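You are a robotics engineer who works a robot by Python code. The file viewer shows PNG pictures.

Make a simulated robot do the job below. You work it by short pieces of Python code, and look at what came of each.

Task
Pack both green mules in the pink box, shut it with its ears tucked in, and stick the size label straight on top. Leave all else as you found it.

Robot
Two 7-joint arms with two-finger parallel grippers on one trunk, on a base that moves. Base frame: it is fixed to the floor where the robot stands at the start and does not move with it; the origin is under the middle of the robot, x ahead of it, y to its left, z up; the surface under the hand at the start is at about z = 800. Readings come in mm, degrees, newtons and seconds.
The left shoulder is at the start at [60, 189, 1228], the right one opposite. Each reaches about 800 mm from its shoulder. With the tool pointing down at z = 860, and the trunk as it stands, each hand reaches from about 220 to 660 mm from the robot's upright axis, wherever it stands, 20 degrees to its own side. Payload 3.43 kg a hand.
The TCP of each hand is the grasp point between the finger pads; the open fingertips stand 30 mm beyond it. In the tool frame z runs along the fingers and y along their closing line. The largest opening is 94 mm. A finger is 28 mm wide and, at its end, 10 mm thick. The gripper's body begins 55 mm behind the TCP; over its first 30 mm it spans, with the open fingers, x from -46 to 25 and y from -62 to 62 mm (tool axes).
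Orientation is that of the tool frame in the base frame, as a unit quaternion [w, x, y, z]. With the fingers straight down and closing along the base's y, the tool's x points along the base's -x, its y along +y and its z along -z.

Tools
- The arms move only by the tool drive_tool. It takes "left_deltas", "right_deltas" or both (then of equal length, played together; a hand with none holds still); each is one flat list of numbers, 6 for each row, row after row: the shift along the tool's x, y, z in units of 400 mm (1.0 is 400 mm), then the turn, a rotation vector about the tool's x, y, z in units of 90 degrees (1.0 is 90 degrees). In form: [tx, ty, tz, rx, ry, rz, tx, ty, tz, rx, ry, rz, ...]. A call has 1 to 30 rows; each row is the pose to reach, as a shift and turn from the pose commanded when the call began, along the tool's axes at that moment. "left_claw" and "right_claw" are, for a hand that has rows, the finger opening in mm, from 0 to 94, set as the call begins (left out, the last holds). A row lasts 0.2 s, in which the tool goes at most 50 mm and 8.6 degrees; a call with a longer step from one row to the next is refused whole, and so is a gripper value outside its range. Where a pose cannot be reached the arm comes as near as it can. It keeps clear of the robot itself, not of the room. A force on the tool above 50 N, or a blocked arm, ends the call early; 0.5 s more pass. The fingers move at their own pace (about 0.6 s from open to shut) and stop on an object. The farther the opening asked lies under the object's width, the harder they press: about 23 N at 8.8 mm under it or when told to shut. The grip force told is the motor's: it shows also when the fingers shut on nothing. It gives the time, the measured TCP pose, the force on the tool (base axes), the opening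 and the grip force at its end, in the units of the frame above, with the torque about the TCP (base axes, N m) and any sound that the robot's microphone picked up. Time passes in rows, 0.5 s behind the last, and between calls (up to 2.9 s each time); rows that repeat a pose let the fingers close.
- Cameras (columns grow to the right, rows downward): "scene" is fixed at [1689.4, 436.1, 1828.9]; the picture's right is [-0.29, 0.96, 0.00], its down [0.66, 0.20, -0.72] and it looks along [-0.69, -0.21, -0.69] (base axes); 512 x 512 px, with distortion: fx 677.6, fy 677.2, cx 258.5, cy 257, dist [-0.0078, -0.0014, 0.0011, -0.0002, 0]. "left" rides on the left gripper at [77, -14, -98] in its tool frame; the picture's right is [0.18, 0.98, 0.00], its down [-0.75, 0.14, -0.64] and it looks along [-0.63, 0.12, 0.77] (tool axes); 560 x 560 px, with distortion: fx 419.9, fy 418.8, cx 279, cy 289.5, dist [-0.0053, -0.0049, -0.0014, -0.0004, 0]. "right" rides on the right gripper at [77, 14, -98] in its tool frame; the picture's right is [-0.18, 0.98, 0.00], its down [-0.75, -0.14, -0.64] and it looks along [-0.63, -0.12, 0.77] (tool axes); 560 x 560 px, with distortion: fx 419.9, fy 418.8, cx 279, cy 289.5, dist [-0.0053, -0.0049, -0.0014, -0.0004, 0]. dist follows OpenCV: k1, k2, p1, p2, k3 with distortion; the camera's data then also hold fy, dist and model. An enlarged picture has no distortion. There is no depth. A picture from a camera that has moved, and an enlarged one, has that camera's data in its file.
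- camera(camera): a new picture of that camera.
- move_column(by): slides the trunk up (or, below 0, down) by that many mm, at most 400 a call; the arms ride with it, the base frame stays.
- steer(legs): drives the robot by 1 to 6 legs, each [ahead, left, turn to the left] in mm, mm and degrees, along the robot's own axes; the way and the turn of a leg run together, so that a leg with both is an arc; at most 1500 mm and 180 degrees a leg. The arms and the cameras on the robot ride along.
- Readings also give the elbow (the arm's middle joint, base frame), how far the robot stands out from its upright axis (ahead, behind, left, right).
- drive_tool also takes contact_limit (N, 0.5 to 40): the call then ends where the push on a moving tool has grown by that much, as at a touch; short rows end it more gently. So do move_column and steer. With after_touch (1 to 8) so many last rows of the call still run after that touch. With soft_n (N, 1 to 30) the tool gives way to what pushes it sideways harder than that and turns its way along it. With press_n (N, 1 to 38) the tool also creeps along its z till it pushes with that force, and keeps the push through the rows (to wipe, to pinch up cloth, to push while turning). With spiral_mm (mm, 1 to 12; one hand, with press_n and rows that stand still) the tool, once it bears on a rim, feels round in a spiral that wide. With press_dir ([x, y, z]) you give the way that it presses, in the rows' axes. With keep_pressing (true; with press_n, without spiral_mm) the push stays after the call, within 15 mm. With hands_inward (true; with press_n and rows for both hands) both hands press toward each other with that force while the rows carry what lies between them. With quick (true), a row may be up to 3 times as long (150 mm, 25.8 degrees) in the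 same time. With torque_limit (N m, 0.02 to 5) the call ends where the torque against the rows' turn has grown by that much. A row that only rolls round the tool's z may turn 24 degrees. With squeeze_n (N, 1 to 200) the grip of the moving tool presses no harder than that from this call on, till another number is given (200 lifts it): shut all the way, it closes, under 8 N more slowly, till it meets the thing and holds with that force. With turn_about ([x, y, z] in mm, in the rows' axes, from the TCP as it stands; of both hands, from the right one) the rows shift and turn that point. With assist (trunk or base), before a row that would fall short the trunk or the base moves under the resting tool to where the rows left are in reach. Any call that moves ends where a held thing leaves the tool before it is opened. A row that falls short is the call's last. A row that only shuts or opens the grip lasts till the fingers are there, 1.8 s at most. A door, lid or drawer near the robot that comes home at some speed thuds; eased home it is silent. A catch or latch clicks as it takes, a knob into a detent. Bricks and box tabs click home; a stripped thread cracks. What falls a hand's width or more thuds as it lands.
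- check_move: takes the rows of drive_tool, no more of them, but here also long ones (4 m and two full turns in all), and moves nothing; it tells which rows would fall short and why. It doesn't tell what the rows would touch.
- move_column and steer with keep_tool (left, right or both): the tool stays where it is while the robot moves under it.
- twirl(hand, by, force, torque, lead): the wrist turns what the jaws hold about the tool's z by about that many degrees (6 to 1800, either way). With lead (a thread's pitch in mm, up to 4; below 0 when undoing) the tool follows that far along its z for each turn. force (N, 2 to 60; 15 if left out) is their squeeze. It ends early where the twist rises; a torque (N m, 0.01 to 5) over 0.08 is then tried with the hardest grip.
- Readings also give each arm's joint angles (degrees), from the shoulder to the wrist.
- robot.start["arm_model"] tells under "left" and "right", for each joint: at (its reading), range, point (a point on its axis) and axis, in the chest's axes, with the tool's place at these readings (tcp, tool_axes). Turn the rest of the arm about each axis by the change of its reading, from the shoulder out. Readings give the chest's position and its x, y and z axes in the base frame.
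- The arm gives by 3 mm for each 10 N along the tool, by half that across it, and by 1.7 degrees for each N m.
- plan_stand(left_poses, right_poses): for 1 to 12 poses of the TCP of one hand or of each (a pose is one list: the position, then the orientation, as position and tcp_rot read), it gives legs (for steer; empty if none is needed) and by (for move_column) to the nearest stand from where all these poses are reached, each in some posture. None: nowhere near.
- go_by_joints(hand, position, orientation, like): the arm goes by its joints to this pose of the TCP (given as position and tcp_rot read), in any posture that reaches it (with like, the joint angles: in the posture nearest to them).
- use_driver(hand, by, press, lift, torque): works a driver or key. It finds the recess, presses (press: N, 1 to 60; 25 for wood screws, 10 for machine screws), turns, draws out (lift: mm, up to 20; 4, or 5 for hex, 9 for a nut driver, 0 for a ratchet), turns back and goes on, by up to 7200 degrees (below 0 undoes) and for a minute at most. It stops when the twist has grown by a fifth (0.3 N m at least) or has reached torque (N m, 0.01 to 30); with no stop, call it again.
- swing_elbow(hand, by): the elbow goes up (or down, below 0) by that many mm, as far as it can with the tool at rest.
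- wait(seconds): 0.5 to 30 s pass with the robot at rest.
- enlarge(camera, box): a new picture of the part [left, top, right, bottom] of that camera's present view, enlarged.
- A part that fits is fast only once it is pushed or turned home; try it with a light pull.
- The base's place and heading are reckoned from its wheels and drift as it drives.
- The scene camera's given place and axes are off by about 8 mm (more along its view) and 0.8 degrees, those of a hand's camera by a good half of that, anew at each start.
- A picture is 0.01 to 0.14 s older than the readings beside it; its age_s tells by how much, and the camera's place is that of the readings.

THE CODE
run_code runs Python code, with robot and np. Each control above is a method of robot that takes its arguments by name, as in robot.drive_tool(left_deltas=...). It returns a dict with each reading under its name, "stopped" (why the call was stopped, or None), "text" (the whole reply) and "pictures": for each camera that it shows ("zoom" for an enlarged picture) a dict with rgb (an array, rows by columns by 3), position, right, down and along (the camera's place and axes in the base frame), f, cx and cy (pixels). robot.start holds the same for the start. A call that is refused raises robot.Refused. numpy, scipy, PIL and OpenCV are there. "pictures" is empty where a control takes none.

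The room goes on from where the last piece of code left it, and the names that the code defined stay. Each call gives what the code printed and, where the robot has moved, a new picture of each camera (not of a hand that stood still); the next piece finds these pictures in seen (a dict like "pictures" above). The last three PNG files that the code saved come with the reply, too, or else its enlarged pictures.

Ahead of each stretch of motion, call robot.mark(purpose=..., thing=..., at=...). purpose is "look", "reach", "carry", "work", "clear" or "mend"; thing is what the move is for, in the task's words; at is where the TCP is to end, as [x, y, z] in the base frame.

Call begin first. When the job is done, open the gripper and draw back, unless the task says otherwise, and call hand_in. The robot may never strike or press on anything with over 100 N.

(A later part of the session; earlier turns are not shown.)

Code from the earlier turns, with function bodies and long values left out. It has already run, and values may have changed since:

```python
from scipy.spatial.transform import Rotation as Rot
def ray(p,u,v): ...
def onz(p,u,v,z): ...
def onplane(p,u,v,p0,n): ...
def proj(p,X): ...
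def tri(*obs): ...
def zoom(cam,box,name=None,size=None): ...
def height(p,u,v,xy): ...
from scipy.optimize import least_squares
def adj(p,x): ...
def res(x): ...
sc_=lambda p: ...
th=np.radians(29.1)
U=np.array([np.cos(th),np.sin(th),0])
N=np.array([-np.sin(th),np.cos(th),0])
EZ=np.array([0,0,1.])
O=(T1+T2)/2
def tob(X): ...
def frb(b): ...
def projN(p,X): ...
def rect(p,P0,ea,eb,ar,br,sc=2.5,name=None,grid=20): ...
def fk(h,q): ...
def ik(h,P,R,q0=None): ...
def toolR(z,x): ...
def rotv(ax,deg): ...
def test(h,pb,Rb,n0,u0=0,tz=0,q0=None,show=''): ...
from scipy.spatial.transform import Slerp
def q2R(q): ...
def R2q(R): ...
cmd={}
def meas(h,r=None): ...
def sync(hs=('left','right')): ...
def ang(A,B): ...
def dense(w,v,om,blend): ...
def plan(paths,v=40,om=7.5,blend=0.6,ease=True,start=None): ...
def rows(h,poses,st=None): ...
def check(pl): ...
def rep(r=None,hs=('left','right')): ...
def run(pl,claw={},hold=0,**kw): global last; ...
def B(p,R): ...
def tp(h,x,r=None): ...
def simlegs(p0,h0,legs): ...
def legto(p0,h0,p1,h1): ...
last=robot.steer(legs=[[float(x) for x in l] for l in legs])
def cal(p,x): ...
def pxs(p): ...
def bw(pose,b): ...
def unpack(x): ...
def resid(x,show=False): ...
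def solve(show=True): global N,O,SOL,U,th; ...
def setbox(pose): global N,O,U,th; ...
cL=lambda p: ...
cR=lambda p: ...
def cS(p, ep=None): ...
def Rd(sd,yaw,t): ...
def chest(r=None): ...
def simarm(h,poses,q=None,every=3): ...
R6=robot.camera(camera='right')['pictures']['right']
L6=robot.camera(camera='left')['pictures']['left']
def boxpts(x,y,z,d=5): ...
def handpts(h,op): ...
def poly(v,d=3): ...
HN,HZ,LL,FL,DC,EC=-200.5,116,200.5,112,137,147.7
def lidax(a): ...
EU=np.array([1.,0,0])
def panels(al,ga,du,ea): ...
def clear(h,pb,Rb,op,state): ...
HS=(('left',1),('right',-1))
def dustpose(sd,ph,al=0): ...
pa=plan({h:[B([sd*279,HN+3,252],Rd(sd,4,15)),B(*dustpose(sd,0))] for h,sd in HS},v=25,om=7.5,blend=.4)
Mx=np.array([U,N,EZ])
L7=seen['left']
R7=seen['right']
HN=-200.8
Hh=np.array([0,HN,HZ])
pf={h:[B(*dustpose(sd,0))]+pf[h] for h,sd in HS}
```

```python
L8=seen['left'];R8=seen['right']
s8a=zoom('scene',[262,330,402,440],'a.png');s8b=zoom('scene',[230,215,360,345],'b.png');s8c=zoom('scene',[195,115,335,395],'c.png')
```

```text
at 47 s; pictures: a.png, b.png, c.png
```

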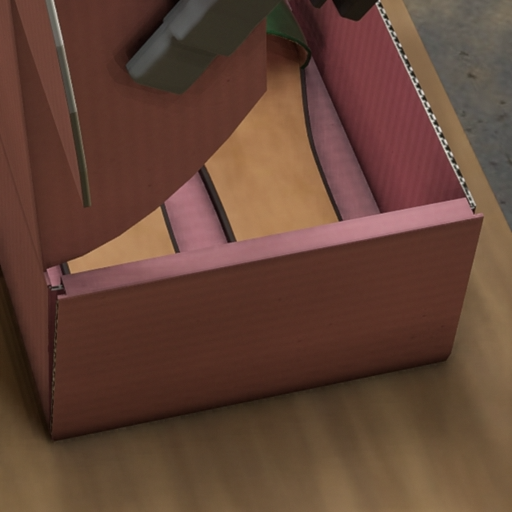

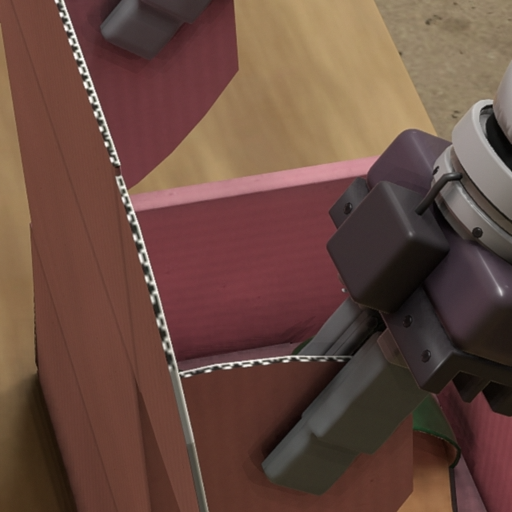

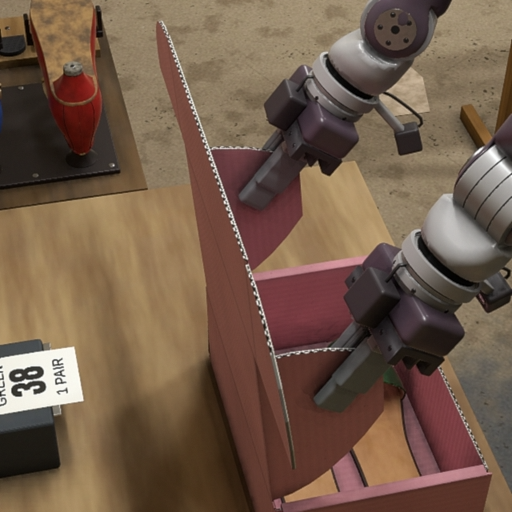

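```python
W2=152.7
def fitbox(ob,show=True):
    # ob: (calibrated picture, point in box frame, pixel, sigma in mm); returns shift and turn from the present box frame
    def f(x):
        r=[]
        for p,b,uv,sg in ob:
            X=frb(rotv(EZ,x[2])@np.array(b,float)+[x[0],x[1],0]);o,d=ray(p,*uv);e=(X-o)-d*((X-o)@d);r+=list(e/sg)
        return np.array(r)
    o=least_squares(f,np.zeros(3))
    if show: print('shift',o.x.round(2).tolist(),'res',np.linalg.norm(o.fun.reshape(-1,3),axis=1))
    return o.x
def movebox(x):
    global O,U,N,th,Mx
    O=frb([x[0],x[1],0]);th+=np.radians(x[2]);U=np.array([np.cos(th),np.sin(th),0]);N=np.array([-np.sin(th),np.cos(th),0]);Mx=np.array([U,N,EZ])
q=cS(s8a)
x=fitbox([(q,[W2,0,115],(484,214),1),(q,[W2,0,0],(448,358),1),(q,[W2,-200,0],(52,439),1),(q,[W2,-200,115],(58,296),1),(cS(s8b),[-W2,-200,0],(37,369),1)])
print('far wall top',[tob(onz(cS(s8b),*uv,915)) for uv in[(131,195),(378,156)]])
movebox(x)
q=cS(s8b)
print('dust corners R',tob(tri((q,238,70),(cR(R8),222,7))[0]),tri((q,238,70),(cR(R8),222,7))[1],tob(onplane(q,238,70,frb([-133,0,0]),U)))
print('L',tob(onplane(cS(s8a),266,95,frb([136,0,0]),U)),tob(onplane(q,412,480,frb([136,0,0]),U)))
print('lid top far',tob(onplane(cS(s8c),166,36,frb([-150,0,0]),U)),'near',tob(onplane(q,118,172,frb([150,0,0]),U)))
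print('L cam corner',tob(onplane(cL(L8),300,293,frb([133,0,0]),U)), 'tool',meas('left')[1].T@(onz(cL(L8),300,293,1087)-meas('left')[0]))
rep()
```

```text
shift [-1.49, 7.86, 0.5] res [1.  0.5 0.5 1.1 0.3]
far wall top [array([-153.4, -144.6,  115. ]), array([-154.9,  -15.7,  115. ])]
dust corners R [-128.7 -107.1  210. ] [0.1, 0.1] [-133.  -105.7  206.1]
L [ 136.  -107.5  209.5] [ 136.  -108.6  219.8]
lid top far [-150.  -236.6  427.1] near [ 150.  -234.9  426.5]
L cam corner [ 133.  -120.6  284.5] tool [ 18.4  -0.5 -35.3]
t 47.4 stopped None {}
  left box [ 133.4 -146.7  269. ] err [-0.   1.2  1.4] 0.1 F(U,N,z) [ 0.4 -0.  -0.6] T [-0.01, 0.02, -0.03] open 8.0 0.8 q [-10, 14, 34, 108, 41, -14, -28]
  right box [-132.6 -145.5  266.4] err [-0.1 -0.1 -1.2] 0.4 F(U,N,z) [-0.4  0.  -0.5] T [0.01, -0.03, 0.04] open 8.1 0.8 q [-13, 19, 27, 109, 40, -13, -27]
at 47 s; pictures: none, as the robot has not moved
```

```python
def about(pose,Pb,axb,deg):
    P0=frb(Pb);Ra=rotv(Mx.T@np.array(axb,float),deg);return P0+Ra@(pose[0]-P0),Ra@pose[1]
G={h:cmd[h] for h in cmd}
run({h:[G[h]] for h in G},claw={'left':0,'right':0},hold=3,squeeze_n=6);rep()
robot.mark(purpose='work',thing='lid of the pink box',at=about(G['left'],Hh,EU,-54)[0].tolist())
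pl=plan({h:[about(G[h],Hh,EU,-a) for a in np.linspace(0,34,9)[1:]] for h in G},v=20,om=4.5,blend=0)
run(pl,hold=2);rep();print({k:v for k,v in last.items() if 'mean' in k or 'elbow' in k},tob(last['left_elbow']),tob(last['right_elbow']))
```

```text
t 49.1 stopped None {}
  left box [ 133.6 -146.8  269.3] err [0.2 1.2 1.7] 0.1 F(U,N,z) [-0.9 -0.9  0.9] T [0.06, -0.04, -0.13] open 6.7 15.9 q [-10, 14, 33, 108, 41, -14, -28]
  right box [-130.9 -145.1  267. ] err [ 1.2  1.  -0.6] 0.1 F(U,N,z) [ 1.4  0.5 -0.2] T [-0.02, 0.05, 0.21] open 6.9 16.7 q [-13, 19, 27, 109, 41, -14, -28]
t 51.4 stopped None {}
  left box [132.7 -70.5 214.9] err [-0.9  1.3  2.9] 0.7 F(U,N,z) [-0.6 -0.5  2.4] T [-0.32, -0.07, -0.14] open 6.7 16.1 q [-19, 12, 76, 101, 23, -80, 6]
  right box [-131.6  -69.8  211.7] err [0.6 0.7 1. ] 0.9 F(U,N,z) [ 0.7 -1.3  3. ] T [-0.33, 0.19, 0.14] open 6.9 16.9 q [-21, 20, 68, 104, 21, -82, 7]
{'left_mean force': [-1.71, -0.61, 2.44], 'left_elbow': [876.1, 557.5, 1356.9], 'right_mean force': [1.63, -0.29, 2.99], 'right_elbow': [676.2, 432.9, 1354.1]} [119.4 112.2 556.9] [-115.9  101.1  554.1]
at 51 s; pictures: scene, right, left
```

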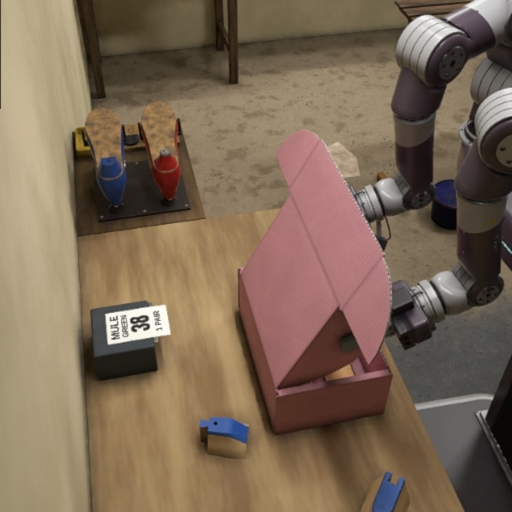

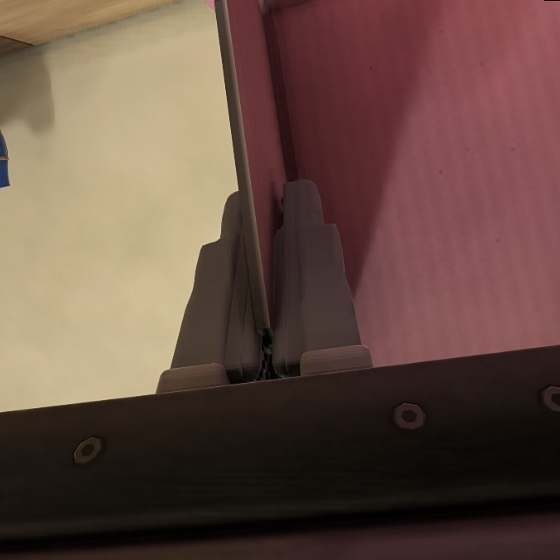

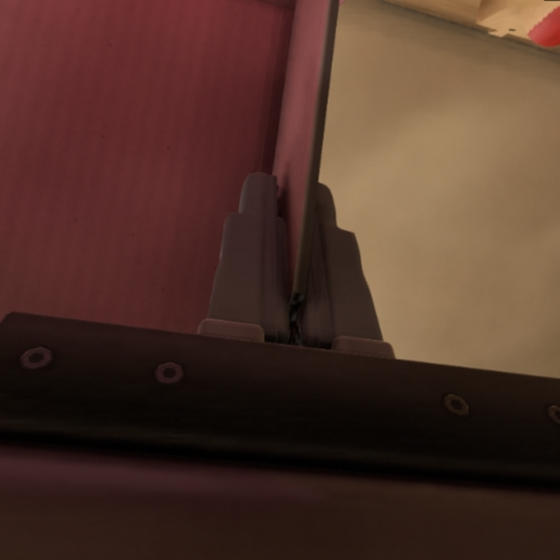

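```python
print(last['text'])
s9=zoom('scene',[262,325,402,440],'a.png');zoom('right',[200,0,320,120],'b.png');zoom('right',[210,260,330,380],'c.png');
```

```text
t: 51.4
left_position: [977.0, 404.6, 1014.9]
left_tcp_rot: [0.497, 0.388, 0.721, -0.289]
left_wrist_force: [-0.3, -0.7, 2.4]
left_mean force: [-1.71, -0.61, 2.44]
left_torque: [-0.24, -0.22, -0.14]
left_opening: 6.7
left_gripper_force: 16.1
left_joint angles: [-19.4, 12.4, 76.5, 101.4, 22.9, -79.7, 6.2]
left_elbow: [876.1, 557.5, 1356.9]
right_position: [746.0, 276.1, 1011.7]
right_tcp_rot: [0.495, 0.444, 0.686, -0.293]
right_wrist_force: [1.3, -0.8, 3.0]
right_mean force: [1.63, -0.29, 2.99]
right_torque: [-0.38, 0.0, 0.14]
right_opening: 6.9
right_gripper_force: 16.9
right_joint angles: [-21.2, 19.8, 68.2, 103.9, 20.6, -81.5, 6.7]
right_elbow: [676.2, 432.9, 1354.1]
left joints allow a turn about the tool's z of: [180.0, -170.0]
right joints allow a turn about the tool's z of: [170.0, -180.0]
trunk travel left (down, up): [-802.0, 188.0]
robot x, y, heading: [654.9, 714.3, -63.1]
stands out: [466.0, 258.0, 272.0, 274.0]
chest position: [658.5, 714.4, 1232.3]
chest axes: [[0.4512, -0.8924, -0.0007], [0.8924, 0.4512, -0.0001], [0.0004, -0.0006, 1.0]]
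at 51 s; pictures: a.png, b.png, c.png
```

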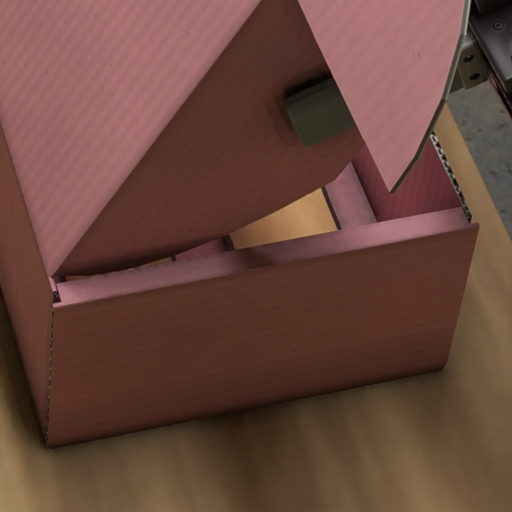

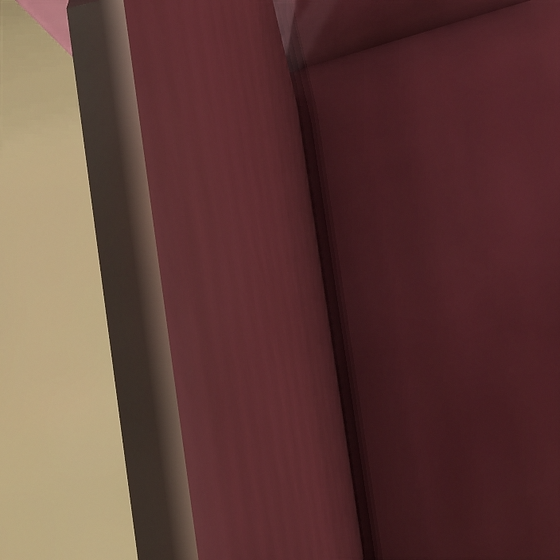

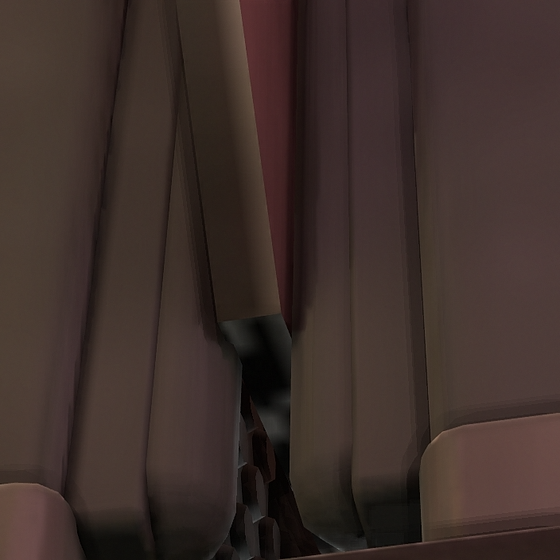

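```python
pl=plan({h:[(about(G[h],Hh,EU,-a)[0]+[0,0,(a-34)/22*0.8],about(G[h],Hh,EU,-a)[1]) for a in np.linspace(34,55,6)[1:]] for h in G},v=20,om=4.5,blend=0)
ck=check(pl);print(ck);simarm('left',pl['left']);simarm('right',pl['right'])
for h in G: print(clear(h,tob(pl[h][-1][0]),Mx@pl[h][-1][1],7,(49,0,94,0)))
if 'every row' in ck:
    run(pl,hold=2);rep();print({k:v for k,v in last.items() if 'mean' in k},tob(last['left_elbow']),tob(last['right_elbow']))
    s10=zoom('scene',[262,325,402,440],'a.png')
```

```text
every row is in reach
0 err 0.0 dq 3 [-20.  15.  79.  98.  23. -83.   7.] tcp [133. -68. 206.] wrist [126. 127. 269.] elb [117. 106. 541.]
3 err 0.0 dq 7 [ -24.   32.   87.   79.   29. -102.   12.] tcp [133. -51. 174.] wrist [126. 153. 191.] elb [102. 104. 459.]
5 err 0.0 dq 3 [ -25.   41.   88.   70.   31. -108.   13.] tcp [133. -46. 160.] wrist [126. 159. 159.] elb [ 99. 107. 425.]
0 err 0.0 dq 3 [-22.  22.  70. 101.  21. -85.   8.] tcp [-132.  -66.  205.] wrist [-123.  129.  268.] elb [-113.  100.  539.]
3 err 0.0 dq 6 [ -25.   39.   78.   84.   26. -104.   12.] tcp [-132.  -49.  172.] wrist [-123.  155.  189.] elb [-99.  97. 455.]
5 err 0.0 dq 3 [ -26.   47.   79.   76.   27. -110.   13.] tcp [-132.  -45.  158.] wrist [-123.  160.  157.] elb [-97.  99. 421.]
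{'fingers-dust': 3, 'body-dust': 21, 'body-tray': 21}
{'fingers-dust': 3, 'body-dust': 23, 'body-tray': 20}
t 53.2 stopped None {}
  left box [134.8 -43.4 161.8] err [0.3 3.4 1.5] 0.3 F(U,N,z) [-1.7  1.4  0.1] T [-0.19, -0.16, -0.18] open 6.8 15.6 q [-25, 41, 85, 75, 32, -110, 14]
  right box [-131.9  -44.4  160.6] err [0.2 0.7 2.2] 0.6 F(U,N,z) [ 1.1 -3.8  4.8] T [-0.04, 0.25, 0.05] open 7.0 16.5 q [-26, 43, 82, 75, 27, -109, 12]
{'left_mean force': [-1.14, -0.52, -0.24], 'right_mean force': [2.07, -1.85, 4.16]} [ 96.6 102.5 423.8] [-98.1 103.6 424.7]
at 53 s; pictures: scene, right, left, a.png
```

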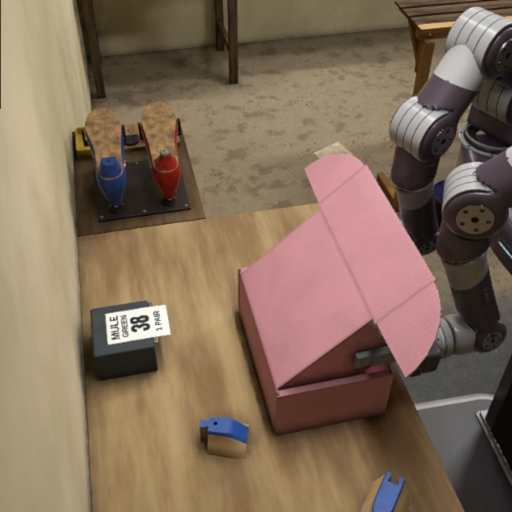

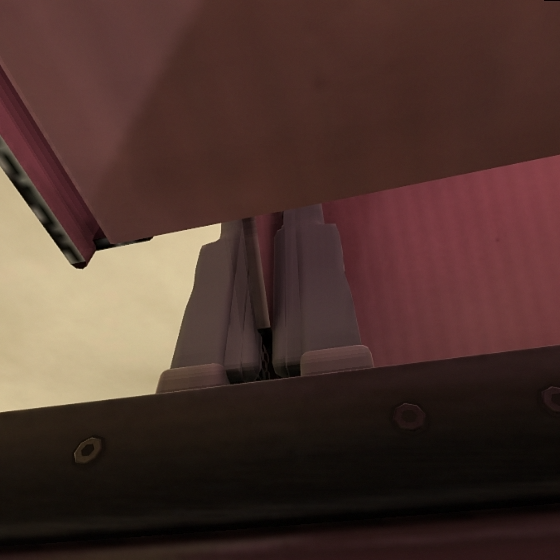

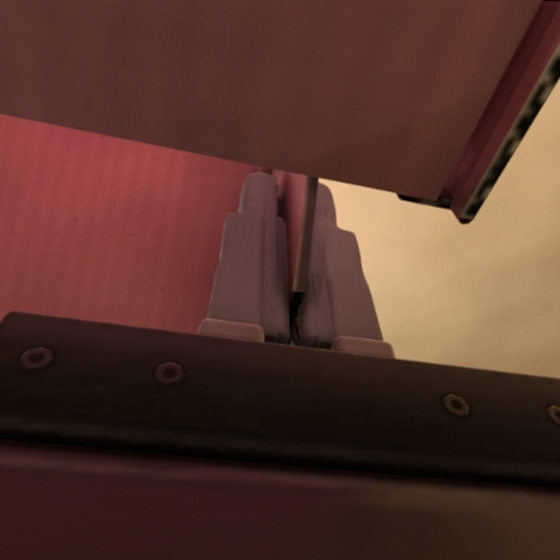

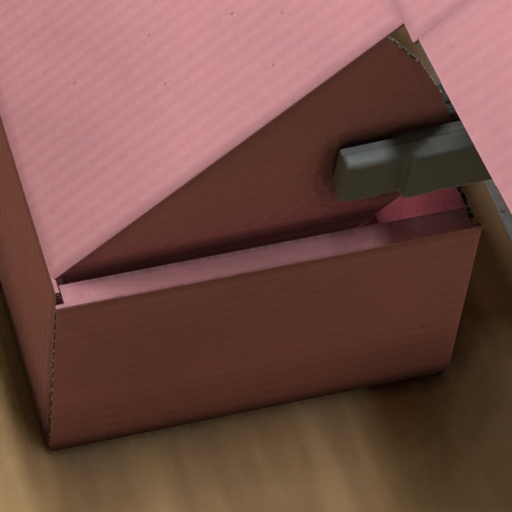

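```python
def hinge_moment(r,P0,show=True):
    tot=0
    for h in('left','right'):
        p=tob(r[h+'_position'])-P0;F=Mx@np.array(r.get(h+'_mean force',r[h+'_wrist_force']));T=Mx@np.array(r[h+'_torque'])
        m=np.cross(p/1000,F)+T;tot+=m[0]
        if show:print(h,tob(r[h+'_position']),'F',F.round(2).tolist(),'T',T.round(2).tolist(),'M',m.round(2).tolist())
    return tot
last=robot.wait(seconds=1.0);print(hinge_moment(last,Hh))
R10=seen['right'];L10=seen['left'];P10={h:meas(h) for h in cmd}
r10=zoom('right',[0,170,180,300],'a.png');l10=zoom('left',[380,130,560,260],'b.png')
```

```text
left [134.8 -43.5 161.8] F [-1.84, 1.44, 0.19] T [-0.23, -0.17, -0.1] M [-0.27, -0.28, 0.38]
right [-131.9  -44.4  160.6] F [1.3, -2.53, 5.67] T [-0.06, 0.28, 0.0] M [0.94, 1.09, 0.13]
0.6733439268110905
at 54 s; pictures: scene, a.png, b.png
```

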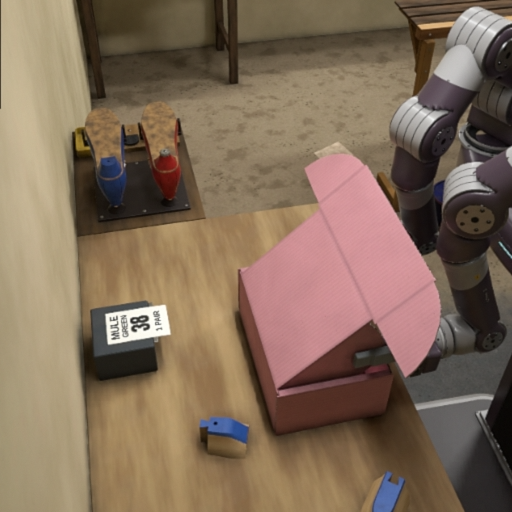

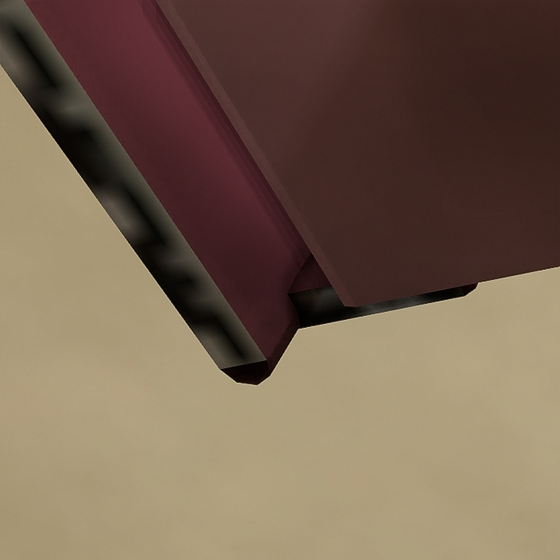

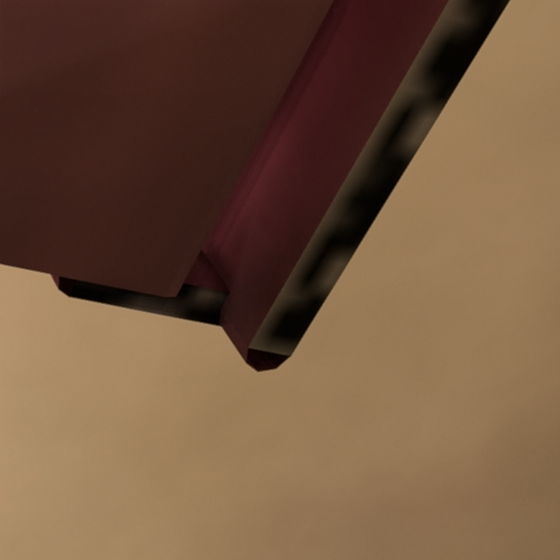

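```python
robot.mark(purpose='clear',thing='right side flap of the lid',at=cmd['right'][0].tolist())
run({'right':[cmd['right']]},claw={'right':30},hold=4);rep();print(hinge_moment(last,Hh))
s11=zoom('scene',[230,140,450,440],'a.png')
```

```text
t 56.7 stopped None {}
  left box [134.8 -43.7 161.5] err [0.5 3.1 1.2] 0.4 F(U,N,z) [0.3 1.4 2.4] T [-0.1, -0.1, -0.12] open 6.7 16.3 q [-25, 41, 85, 75, 31, -110, 14]
  right box [-130.4  -45.7  157.9] err [ 2.2  0.3 -0.5] 0.4 F(U,N,z) [-0.1  1.3 -0.4] T [-0.04, -0.01, 0.0] open 30.2 0.1 q [-26, 43, 82, 75, 27, -108, 13]
left [134.8 -43.7 161.5] F [-0.03, 0.26, 2.19] T [-0.1, -0.1, -0.12] M [0.23, -0.4, -0.08]
right [-130.4  -45.7  157.9] F [0.01, 0.04, 0.09] T [-0.04, -0.01, 0.0] M [-0.03, 0.0, -0.01]
0.20050619211644055
at 57 s; pictures: scene, right, a.png
```

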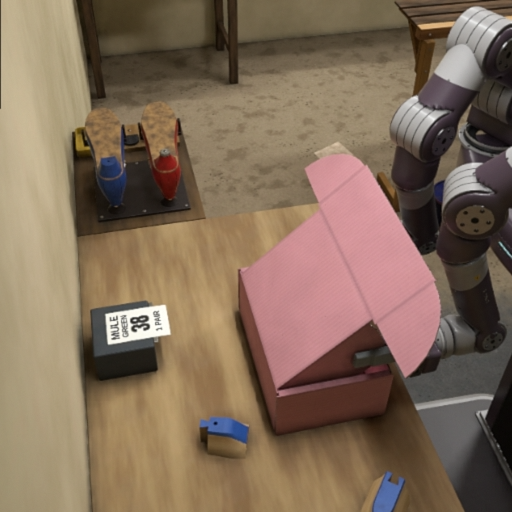

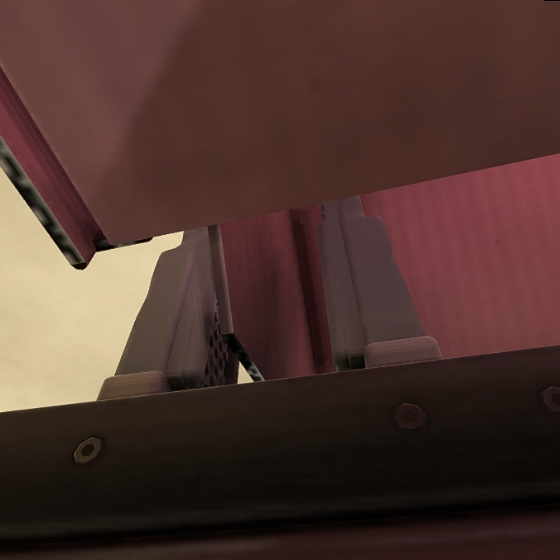

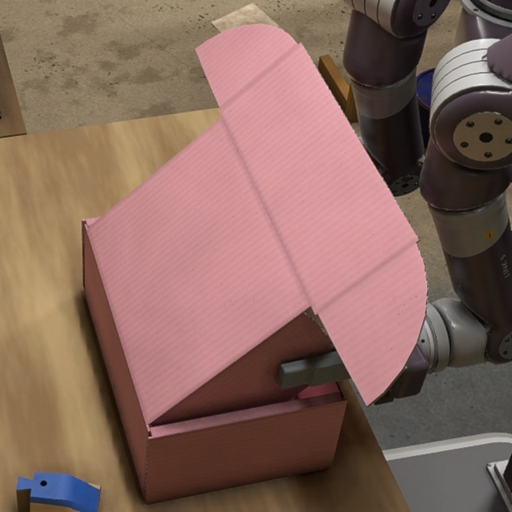

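```python
ob=[(cR(r10),[-W2,0,114],(220,368),1),(cR(r10),[-150.2,0,114],(267,361),1),(cR(r10),[-143.9,0,115],(344,306),1),(cL(l10),[W2,0,114],(294,355),1),(cL(l10),[150.2,0,114],(248,348),1),(cL(l10),[143.9,0,115],(180,296),1)]
fitbox(ob)
q=cS(s11)
fitbox([(q,[W2,0,0],(331,468),1),(q,[W2,-200,0],(146,501),1),(q,[W2,-200,115],(149,437),1),(q,[-W2,-200,115],(83,221),1)])
for nm,uv,u_ in [('hingeL',(311,311),147.7),('edgeL',(417,239),147.7),('hingeR',(219,108),-147.7),('edgeR',(299,43),-147.7),('tipL',(367,404),260),('tipR',(195,50),-260)]:
    X=tob(onplane(q,*uv,frb([u_,0,0]),U));v=X-Hh;print(nm,X,'r %.1f lean %.1f'%(np.hypot(v[1],v[2]),np.degrees(np.arctan2(v[1],v[2]))))
def earframe(sd,al,ga,ep):
    d,n=lidax(al);d2,n2=lidax(al+ga);e=np.radians(ep);wv=sd*np.cos(e)*EU+np.sin(e)*n2
    return Hh+LL*d+sd*EC*EU,d2,wv
def earpose(sd,al,ga,ep,s2=82,w=48,tau=15):
    F,d2,wv=earframe(sd,al,ga,ep);t=np.radians(tau)
    return F+s2*d2+w*wv,toolR(-np.cos(t)*d2+np.sin(t)*wv,wv)
for st in [(49,0,0),(60,0,30),(70,0,60),(80,0,90),(90,0,90),(90,10,90),(90,20,90),(90,30,90)]:
    P,R=earpose(1,*st);print(st,P.round(0),clear('left',P,R,7,(st[0],st[1],90,st[2])))
for n0 in(520,560):
    q0=np.array([0,10,60,110,0,-30,-90.])
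    for st in [(49,0,0),(60,0,30),(70,0,60),(80,0,90),(90,0,90),(90,20,90)]:
        P,R=earpose(1,*st);q0=test('left',P,R,n0,q0=q0,show=str(st))
```

```text
shift [0.46, -0.27, 1.24] res [1.6 1.8 1.4 1.7 1.8 1.5]
shift [1.07, -0.82, -0.27] res [1.3 2.4 0.5 1.8]
hingeL [147.7 -55.  253.8] r 200.6 lean 46.6
edgeL [147.7  32.8 325.9] r 314.1 lean 48.1
hingeR [-147.7  -50.6  255.2] r 204.8 lean 47.2
edgeR [-147.7   31.4  328. ] r 314.4 lean 47.6
tipL [260.  -48.7 261. ] r 210.1 lean 46.4
tipR [-260.   -44.7  251.8] r 206.9 lean 49.0
(49, 0, 0) [196.  12. 301.] {'fingers-ear': 4, 'body-flap': 11, 'body-ear': 16}
(60, 0, 30) [189.  56. 236.] {'fingers-ear': 4, 'body-flap': 11, 'body-ear': 16}
(70, 0, 60) [172.  79. 174.] {'fingers-ear': 4, 'body-flap': 11, 'body-ear': 16}
(80, 0, 90) [148.  86. 118.] {'fingers-flap': 25, 'fingers-ear': 4, 'body-flap': 14, 'body-ear': 16}
(90, 0, 90) [148.  82.  68.] {'fingers-flap': 25, 'fingers-ear': 4, 'body-flap': 14, 'body-ear': 16}
(90, 10, 90) [148.  72.  54.] {'fingers-flap': 25, 'fingers-ear': 4, 'body-flap': 14, 'body-ear': 16}
(90, 20, 90) [148.  60.  43.] {'fingers-flap': 25, 'fingers-ear': 4, 'body-flap': 14, 'body-ear': 16}
(90, 30, 90) [148.  47.  33.] {'fingers-flap': 25, 'fingers-ear': 4, 'fingers-tray': 14, 'fingers-table': 13, 'body-flap': 14, 'body-ear': 16}
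(49, 0, 0) left n0 520 tz 0 err 0.0 [  -9.   10.   37.  110.   43.  -32. -123.] elbow [163. 296. 668.] wrist [143. 162. 431.]
(60, 0, 30) left n0 520 tz 0 err 0.0 [-10.   9.  55. 108.  29. -47. -73.] elbow [155. 281. 623.] wrist [143. 214. 359.]
(70, 0, 60) left n0 520 tz 0 err 0.0 [-12.  17.  69. 100.  19. -62. -32.] elbow [147. 258. 557.] wrist [145. 249. 285.]
(80, 0, 90) left n0 520 tz 0 err 0.0 [-12.  33.  77.  84.  11. -78.   3.] elbow [141. 243. 476.] wrist [148. 272. 204.]
(90, 0, 90) left n0 520 tz 0 err 0.0 [-13.  55.  76.  65.  12. -90.   3.] elbow [139. 240. 391.] wrist [148. 280. 121.]
(90, 20, 90) left n0 520 tz 0 err 0.0 [ -12.   82.   65.   43.   12. -105.    2.] elbow [145. 252. 298.] wrist [148. 265.  25.]
(49, 0, 0) left n0 560 tz 0 err 0.0 [  -8.   17.   32.  104.   47.  -29. -128.] elbow [163. 313. 657.] wrist [143. 162. 431.]
(60, 0, 30) left n0 560 tz 0 err 0.0 [ -9.  16.  50. 103.  30. -43. -76.] elbow [157. 303. 616.] wrist [143. 214. 359.]
(70, 0, 60) left n0 560 tz 0 err 0.0 [-10.  23.  62.  96.  19. -57. -34.] elbow [151. 282. 555.] wrist [145. 249. 285.]
(80, 0, 90) left n0 560 tz 0 err 0.0 [-10.  37.  69.  82.  10. -73.   2.] elbow [147. 267. 477.] wrist [148. 272. 204.]
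(90, 0, 90) left n0 560 tz 0 err 0.0 [-10.  58.  68.  65.  10. -86.   2.] elbow [145. 263. 393.] wrist [148. 280. 121.]
(90, 20, 90) left n0 560 tz 0 err 0.0 [ -10.   85.   57.   43.   10. -100.    1.] elbow [150. 276. 298.] wrist [148. 265.  25.]
at 57 s; pictures: none, as the robot has not moved
```

```python
robot.mark(purpose='reach',thing='right ear of the pink box',at=frb(earpose(-1,47.5,0,0)[0]).tolist())
before=dict(cmd)
last=robot.steer(legs=[[-165,-6.8,0]],keep_tool='left');print(last['text']);rep();print(hinge_moment(last,Hh))
s12=zoom('scene',[230,140,450,440],'a.png')
```

```text
t: 60.5
left_position: [964.9, 431.1, 961.8]
left_tcp_rot: [0.611, 0.332, 0.621, -0.361]
left_wrist_force: [0.4, 1.5, 1.5]
left_torque: [0.17, -0.03, 0.02]
left_opening: 6.7
left_gripper_force: 16.5
left_joint angles: [-10.2, 49.9, 65.7, 61.0, 14.7, -87.3, 1.6]
left_elbow: [843.7, 653.6, 1230.9]
right_position: [651.1, 445.6, 958.3]
right_tcp_rot: [0.615, 0.388, 0.589, -0.353]
right_wrist_force: [0.1, -0.1, -0.1]
right_torque: [0.01, -0.01, -0.02]
right_opening: 30.2
right_gripper_force: 0.0
right_joint angles: [-25.8, 42.5, 82.5, 75.2, 27.3, -108.5, 12.6]
right_elbow: [607.0, 589.9, 1223.0]
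trunk travel left (down, up): [-798.0, 192.0]
robot x, y, heading: [575.0, 859.7, -63.2]
stands out: [592.0, 249.0, 265.0, 276.0]
chest position: [577.1, 862.2, 1224.4]
chest axes: [[0.4494, -0.8933, -0.0009], [0.8933, 0.4494, -0.0002], [0.0005, -0.0007, 1.0]]
t 60.5 stopped None {}
  left box [135.1 -41.5 161.8] err [-0.3  5.2  1.5] 0.4 F(U,N,z) [1.1 1.1 1.5] T [0.13, -0.11, 0.02] open 6.7 16.5 q [-10, 50, 66, 61, 15, -87, 2]
  right box [-131.6  124.5  158.3] err [-82.  148.2  -0.1] 0.2 F(U,N,z) [ 0.  -0.1 -0.1] T [0.0, -0.01, -0.02] open 30.2 0.0 q [-26, 42, 82, 75, 27, -108, 13]
left [135.1 -41.5 161.8] F [1.08, 1.11, 1.5] T [0.13, -0.11, 0.02] M [0.32, -0.26, -0.0]
right [-131.6  124.5  158.3] F [0.04, -0.14, -0.1] T [0.0, -0.01, -0.02] M [-0.02, -0.03, -0.01]
0.29871629592264304
at 60 s; pictures: scene, right, left, a.png
```

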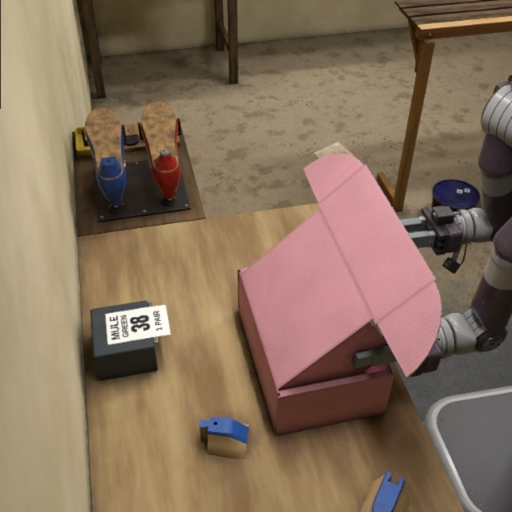

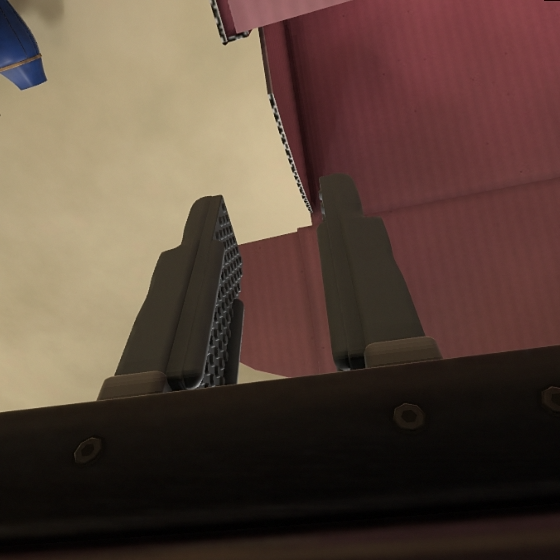

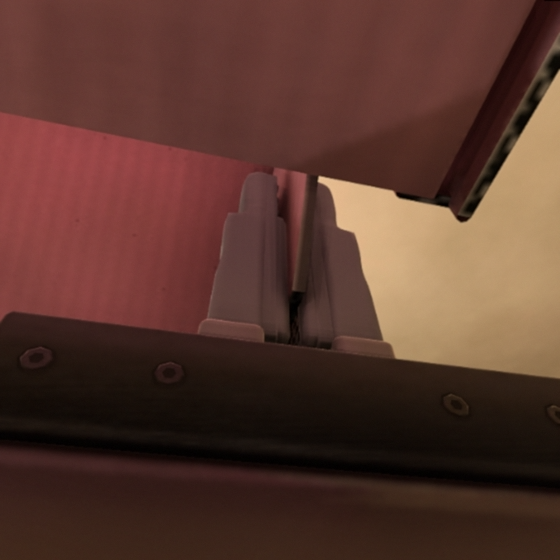

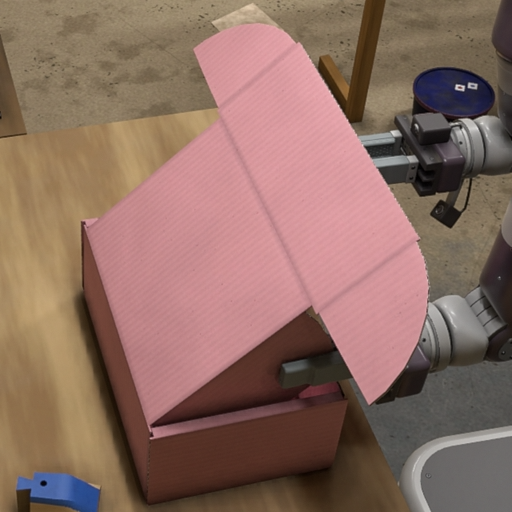

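```python
sync();R12=seen['right'];L12=seen['left']
r12=zoom('right',[190,0,280,90],'a.png');l12=zoom('left',[380,130,560,260],'b.png');r12b=zoom('right',[250,170,350,270],'c.png')
```

```text
at 60 s; pictures: a.png, b.png, c.png
```

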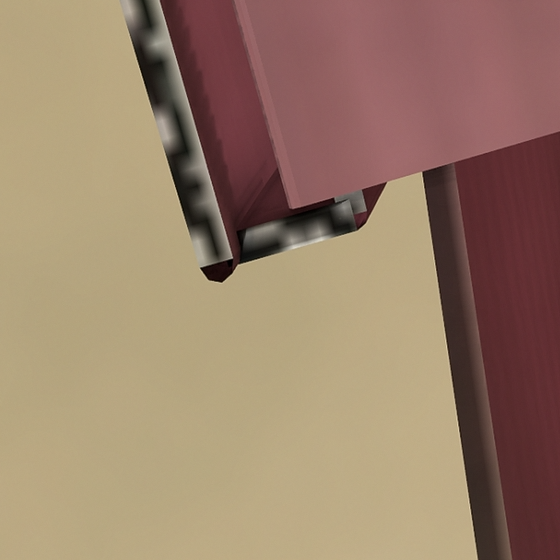

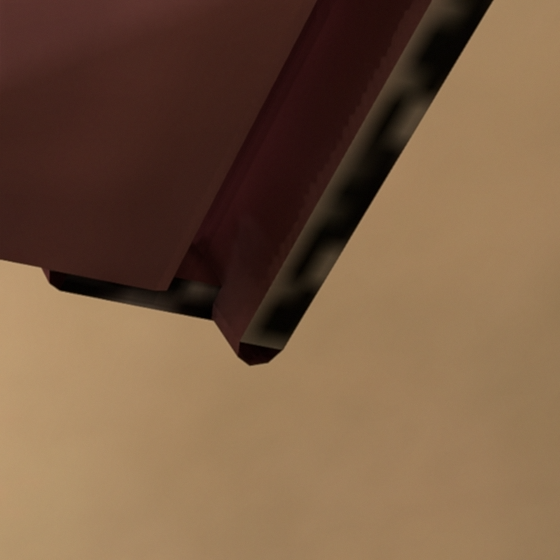

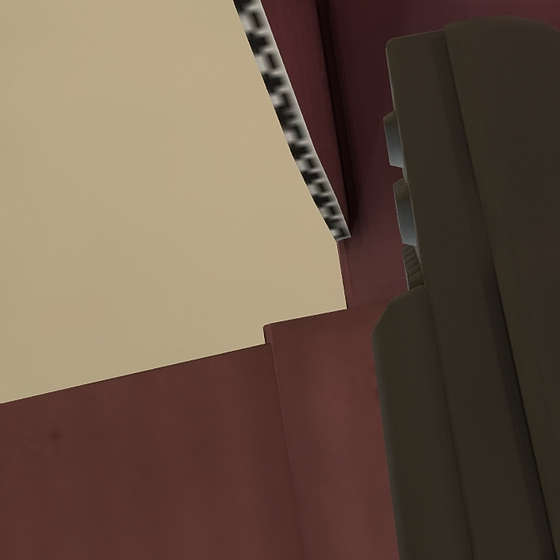

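```python
for dn in (0,2,4):
    p0=frb([0,dn,0]);print(dn,'R',[tob(onplane(cR(r12),*uv,p0,N)) for uv in [(200,267),(232,260),(290,208)]],'L',[tob(onplane(cL(l12),*uv,p0,N)) for uv in [(284,349),(240,343),(168,290)]])
for dn in (0,2):
    p0=frb([0,dn,0]);print('old',dn,'R',[tob(onplane(cR(r10),*uv,p0,N)) for uv in [(220,368),(267,361),(344,306)]],'L',[tob(onplane(cL(l10),*uv,p0,N)) for uv in [(294,355),(248,348),(180,296)]])
q=cS(s12);xs=fitbox([(q,[W2,0,0],(331,468),1),(q,[W2,-200,0],(147,501),1),(q,[W2,-200,115],(150,437),1),(q,[-W2,-200,115],(82,221),1)])
print('scene finger tip L',proj(q,tp('left',[-14,13.3,30])),proj(q,tp('left',[14,13.3,30])))
X,e=tri((cR(r12b),265,326),(q,218,108));print('flap hinge R',tob(X),e)
print([tob(onplane(cR(r12b),*uv,frb([0,-52,253]),Mx.T@lidax(47.5)[1])) for uv in [(265,326),(347,309),(266,344),(0,403),(300,560)]])
```

```text
0 R [array([-150.4,   -0. ,  112.6]), array([-147.9,   -0. ,  112.7]), array([-142.8,   -0. ,  110.6])] L [array([155.6,   0. , 118.3]), array([153. ,  -0. , 118.5]), array([147.7,   0. , 116.3])]
2 R [array([-150. ,    2. ,  112.3]), array([-147.6,    2. ,  112.5]), array([-142.4,    2. ,  110.4])] L [array([154.2,   2. , 117.4]), array([151.7,   2. , 117.5]), array([146.5,   2. , 115.5])]
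4 R [array([-149.6,    4. ,  112.1]), array([-147.2,    4. ,  112.2]), array([-142.1,    4. ,  110.2])] L [array([152.8,   4. , 116.5]), array([150.4,   4. , 116.6]), array([145.4,   4. , 114.6])]
old 0 R [array([-148.7,    0. ,  113.5]), array([-146.2,    0. ,  113.6]), array([-141.1,   -0. ,  111.6])] L [array([154.3,   0. , 116.9]), array([151.7,   0. , 117. ]), array([146.7,   0. , 115. ])]
old 2 R [array([-147. ,    2. ,  112.3]), array([-144.6,    2. ,  112.4]), array([-139.7,    2. ,  110.5])] L [array([152.9,   2. , 115.9]), array([150.4,   2. , 116.1]), array([145.6,   2. , 114.1])]
shift [0.41, -0.98, 0.01] res [1.7 2.6 0.3 1.6]
scene finger tip L [285.4 371.1] [281.4 388.5]
flap hinge R [-148.1  -52.7  251.3] [3.4, 3.4]
[array([-146.9,  -55.7,  249.6]), array([-135.6,  -55.8,  249.5]), array([-147.1,  -53.9,  251.3]), array([-184.8,  -53.1,  252. ]), array([-146.8,  -31.8,  271.5])]
at 60 s; pictures: none, as the robot has not moved
```

```python
al0=47.5
Pg,Rg=earpose(-1,al0,0,0)
Rmid=Slerp([0,1],Rot.from_matrix([Mx@cmd['right'][1],Rg]))(0.62).as_matrix()
pl=plan({'right':[B([-165,112,290],Rmid),B(Pg-Rg[:,2]*78,Rg),B(Pg,Rg)]},v=28,om=8,blend=.5)
for p,R in pl['right']: print(tob(p).round(0),clear('right',tob(p),Mx@R,40,(al0,0,90,0)))
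ck=check(pl);print(ck);simarm('right',pl['right'])
```

```text
[-134.  124.  167.] {}
[-138.  122.  183.] {}
[-142.  121.  198.] {}
[-146.  119.  213.] {}
[-149.  118.  229.] {}
[-153.  116.  244.] {}
[-157.  115.  259.] {}
[-161.  113.  274.] {}
[-165.  110.  289.] {}
[-167.  103.  303.] {}
[-169.   94.  315.] {'fingers-ear': 24}
[-171.   84.  328.] {'fingers-flap': 25, 'fingers-ear': 18}
[-173.   75.  341.] {'fingers-flap': 24, 'fingers-ear': 18}
[-175.   65.  351.] {'fingers-ear': 21}
[-180.   50.  345.] {'fingers-ear': 20}
[-187.   31.  328.] {'fingers-ear': 20}
[-193.   15.  314.] {'fingers-ear': 20, 'body-flap': 22}
[-196.    7.  307.] {'fingers-ear': 20, 'body-flap': 11, 'body-ear': 16}
every row is in reach
0 err 0.0 dq 5 [ -23.   39.   82.   80.   23. -107.    7.] tcp [-134.  124.  167.] wrist [-129.  328.  173.] elb [-107.  271.  439.]
3 err 0.0 dq 8 [-14.  21.  75. 103.  10. -96. -17.] tcp [-146.  119.  213.] wrist [-151.  320.  255.] elb [-140.  268.  523.]
6 err 0.0 dq 8 [-10.   7.  61. 121.   7. -76. -40.] tcp [-157.  115.  259.] wrist [-160.  304.  338.] elb [-159.  298.  610.]
9 err 0.0 dq 10 [-11.  -1.  45. 129.  14. -50. -66.] tcp [-167.  103.  303.] wrist [-154.  276.  412.] elb [-165.  345.  675.]
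12 err 0.0 dq 17 [ -14.    3.   26.  129.   40.  -32. -109.] tcp [-173.   75.  341.] wrist [-134.  229.  470.] elb [-161.  363.  706.]
15 err 0.0 dq 4 [ -12.   14.   19.  121.   49.  -29. -128.] tcp [-187.   31.  328.] wrist [-134.  177.  462.] elb [-158.  321.  692.]
17 err 0.0 dq 2 [ -10.   20.   21.  116.   45.  -30. -126.] tcp [-196.    7.  307.] wrist [-143.  154.  441.] elb [-161.  294.  674.]
at 60 s; pictures: scene
```

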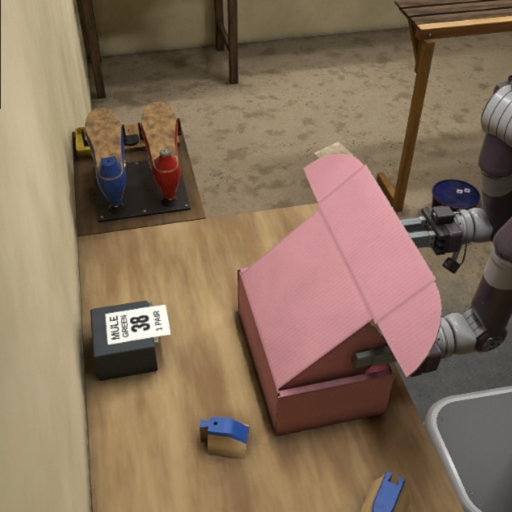

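```python
run(pl,claw={'right':40},hold=2);rep()
R13=robot.camera(camera='right')['pictures']['right'];s13=zoom('scene',[280,120,460,400],'a.png')
```

```text
t 64.5 stopped None {}
  left box [135.3 -41.6 162.1] err [0.2 0.  0.3] 0.1 F(U,N,z) [ 0.6 -0.3  0.1] T [0.01, -0.06, -0.02] open 6.7 16.0 q [-10, 50, 66, 61, 15, -87, 2]
  right box [-196.1    5.6  308.2] err [ 0.6 -1.8  1.3] 0.2 F(U,N,z) [ 0.5 -0.6  0.4] T [0.03, -0.01, 0.01] open 39.9 0.0 q [-10, 19, 22, 116, 45, -30, -126]
at 65 s; pictures: scene, right, a.png
```

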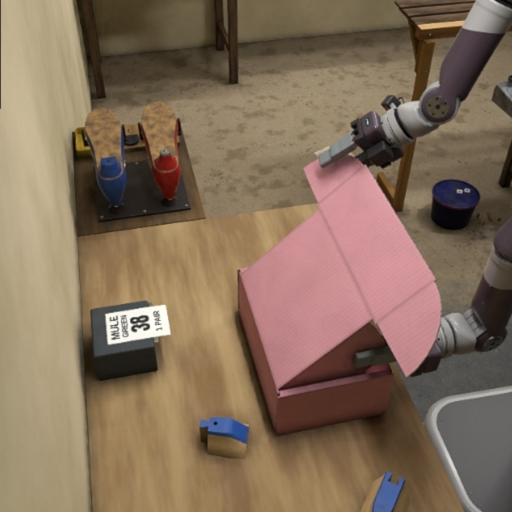

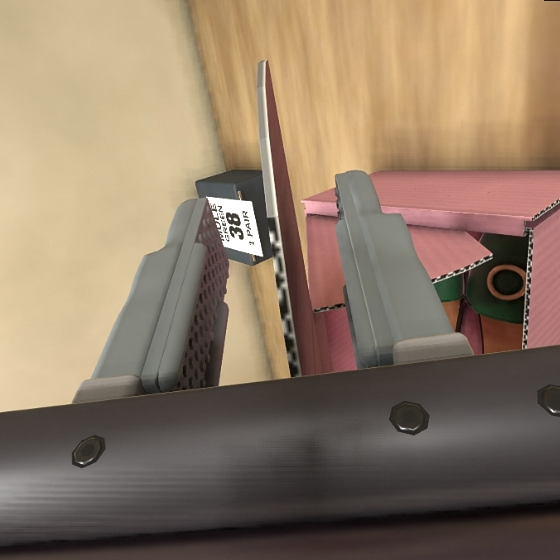

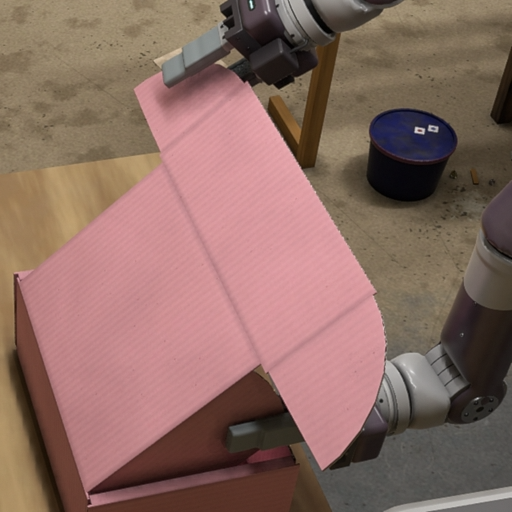

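```python
r13=zoom('right',[200,50,370,220],'a.png');r13b=zoom('right',[215,210,385,380],'b.png')
def earoff(p,uv,sd,al,ga,ep,Rr=111):
    F,d2,wv=earframe(sd,al,ga,ep);nn=np.cross(d2,wv)*-sd;o,d=ray(p,*uv);o=tob(o)-F;d=Mx@d
    a=np.array([o@wv,o@d2]);b=np.array([d@wv,d@d2]);A_=b@b;B_=a@b;C_=a@a-Rr**2;disc=B_**2-A_*C_
    t=(-B_-np.sqrt(max(disc,0)))/A_;X=o+t*d;return np.array([X@wv,X@d2,X@nn])
print(lidax(al0)[1],np.cross(*earframe(-1,al0,0,0)[1:]))
for uv in [(262,62),(261,92),(264,140),(274,218),(284,290),(295,370)]: print(uv,earoff(cR(R13),uv,-1,al0,0,0))
q=cR(R13)
fitbox([(q,[-W2,-200,115],(304,203),1),(q,[-W2,0,115],(526,220),1)])
```

```text
[ 0.   0.7 -0.7] [-0.  -0.7  0.7]
(262, 62) [111.2   9.3  -0.2]
(261, 92) [99.8 48.5 -1.1]
(264, 140) [87.1 68.8 -1.2]
(274, 218) [69.2 86.8 -1.7]
(284, 290) [53.3 97.4 -1.9]
(295, 370) [ 34.6 105.5  -1.6]
shift [-1.85, -2.88, 0.23] res [1.7 1.2]
at 65 s; pictures: a.png, b.png
```

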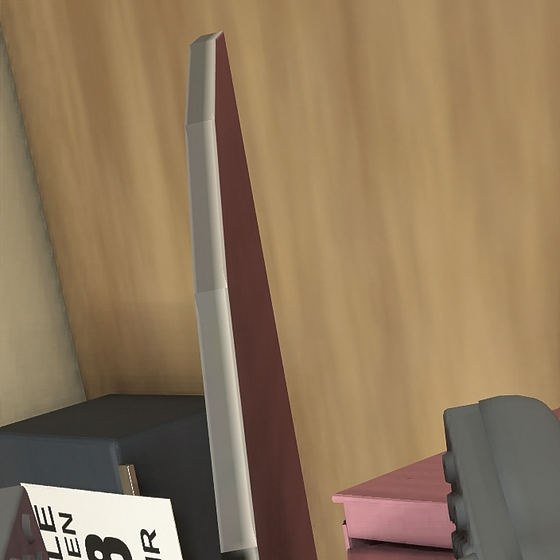

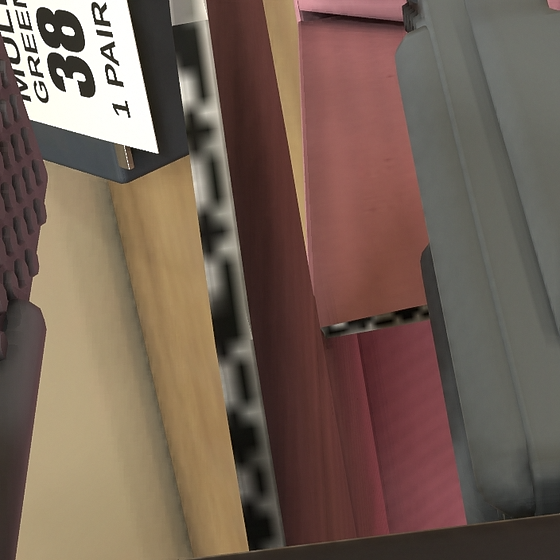

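```python
n_=Mx.T@lidax(al0)[1]
pr=(cmd['right'][0]+3.0*n_,cmd['right'][1])
run({'right':[pr]},claw={'right':0},hold=4);rep();print(hinge_moment(last,Hh))
if 4<last['right_opening']<9:
    robot.mark(purpose='reach',thing='left ear of the pink box',at=frb(earpose(1,al0,0,0)[0]).tolist())
    run({'left':[cmd['left']]},claw={'left':26},hold=1)
    Pg,Rg=earpose(1,al0,0,0);p0=tob(cmd['left'][0]);R0=Mx@cmd['left'][1]
    Rmid=Slerp([0,1],Rot.from_matrix([R0,Rg]))(0.62).as_matrix()
    pl=plan({'left':[B(p0+[1,55,2],R0),B([142,85,185],Slerp([0,1],Rot.from_matrix([R0,Rg]))(0.12).as_matrix()),B([165,108,290],Rmid),B(Pg-Rg[:,2]*78,Rg),B(Pg,Rg)]},v=30,om=8,blend=.5)
    for p,R in pl['left']: print(tob(p).round(0),clear('left',tob(p),Mx@R,26,(al0,0,90,0)))
    ck=check(pl);print(ck);simarm('left',pl['left']);rep();print(hinge_moment(last,Hh))
```

```text
t 66.1 stopped None {}
  left box [135.3 -41.6 162.1] err [0.2 0.  0.3] 0.1 F(U,N,z) [0.9 0.  1.2] T [-0.01, -0.08, -0.03] open 6.7 16.0 q [-10, 50, 66, 61, 15, -87, 2]
  right box [-195.9    8.5  305.3] err [ 0.4 -1.   0.7] 0.1 F(U,N,z) [-0.5  0.3  0.6] T [0.02, -0.0, 0.0] open 18.7 0.1 q [-10, 19, 22, 116, 44, -30, -125]
left [135.3 -41.6 162.1] F [0.33, 0.06, 1.25] T [-0.01, -0.08, -0.03] M [0.19, -0.23, -0.07]
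right [-195.9    8.5  305.3] F [-0.18, 0.26, 0.17] T [0.02, -0.0, 0.0] M [0.01, -0.0, -0.01]
0.19596742017290236
at 66 s; pictures: scene, right
```

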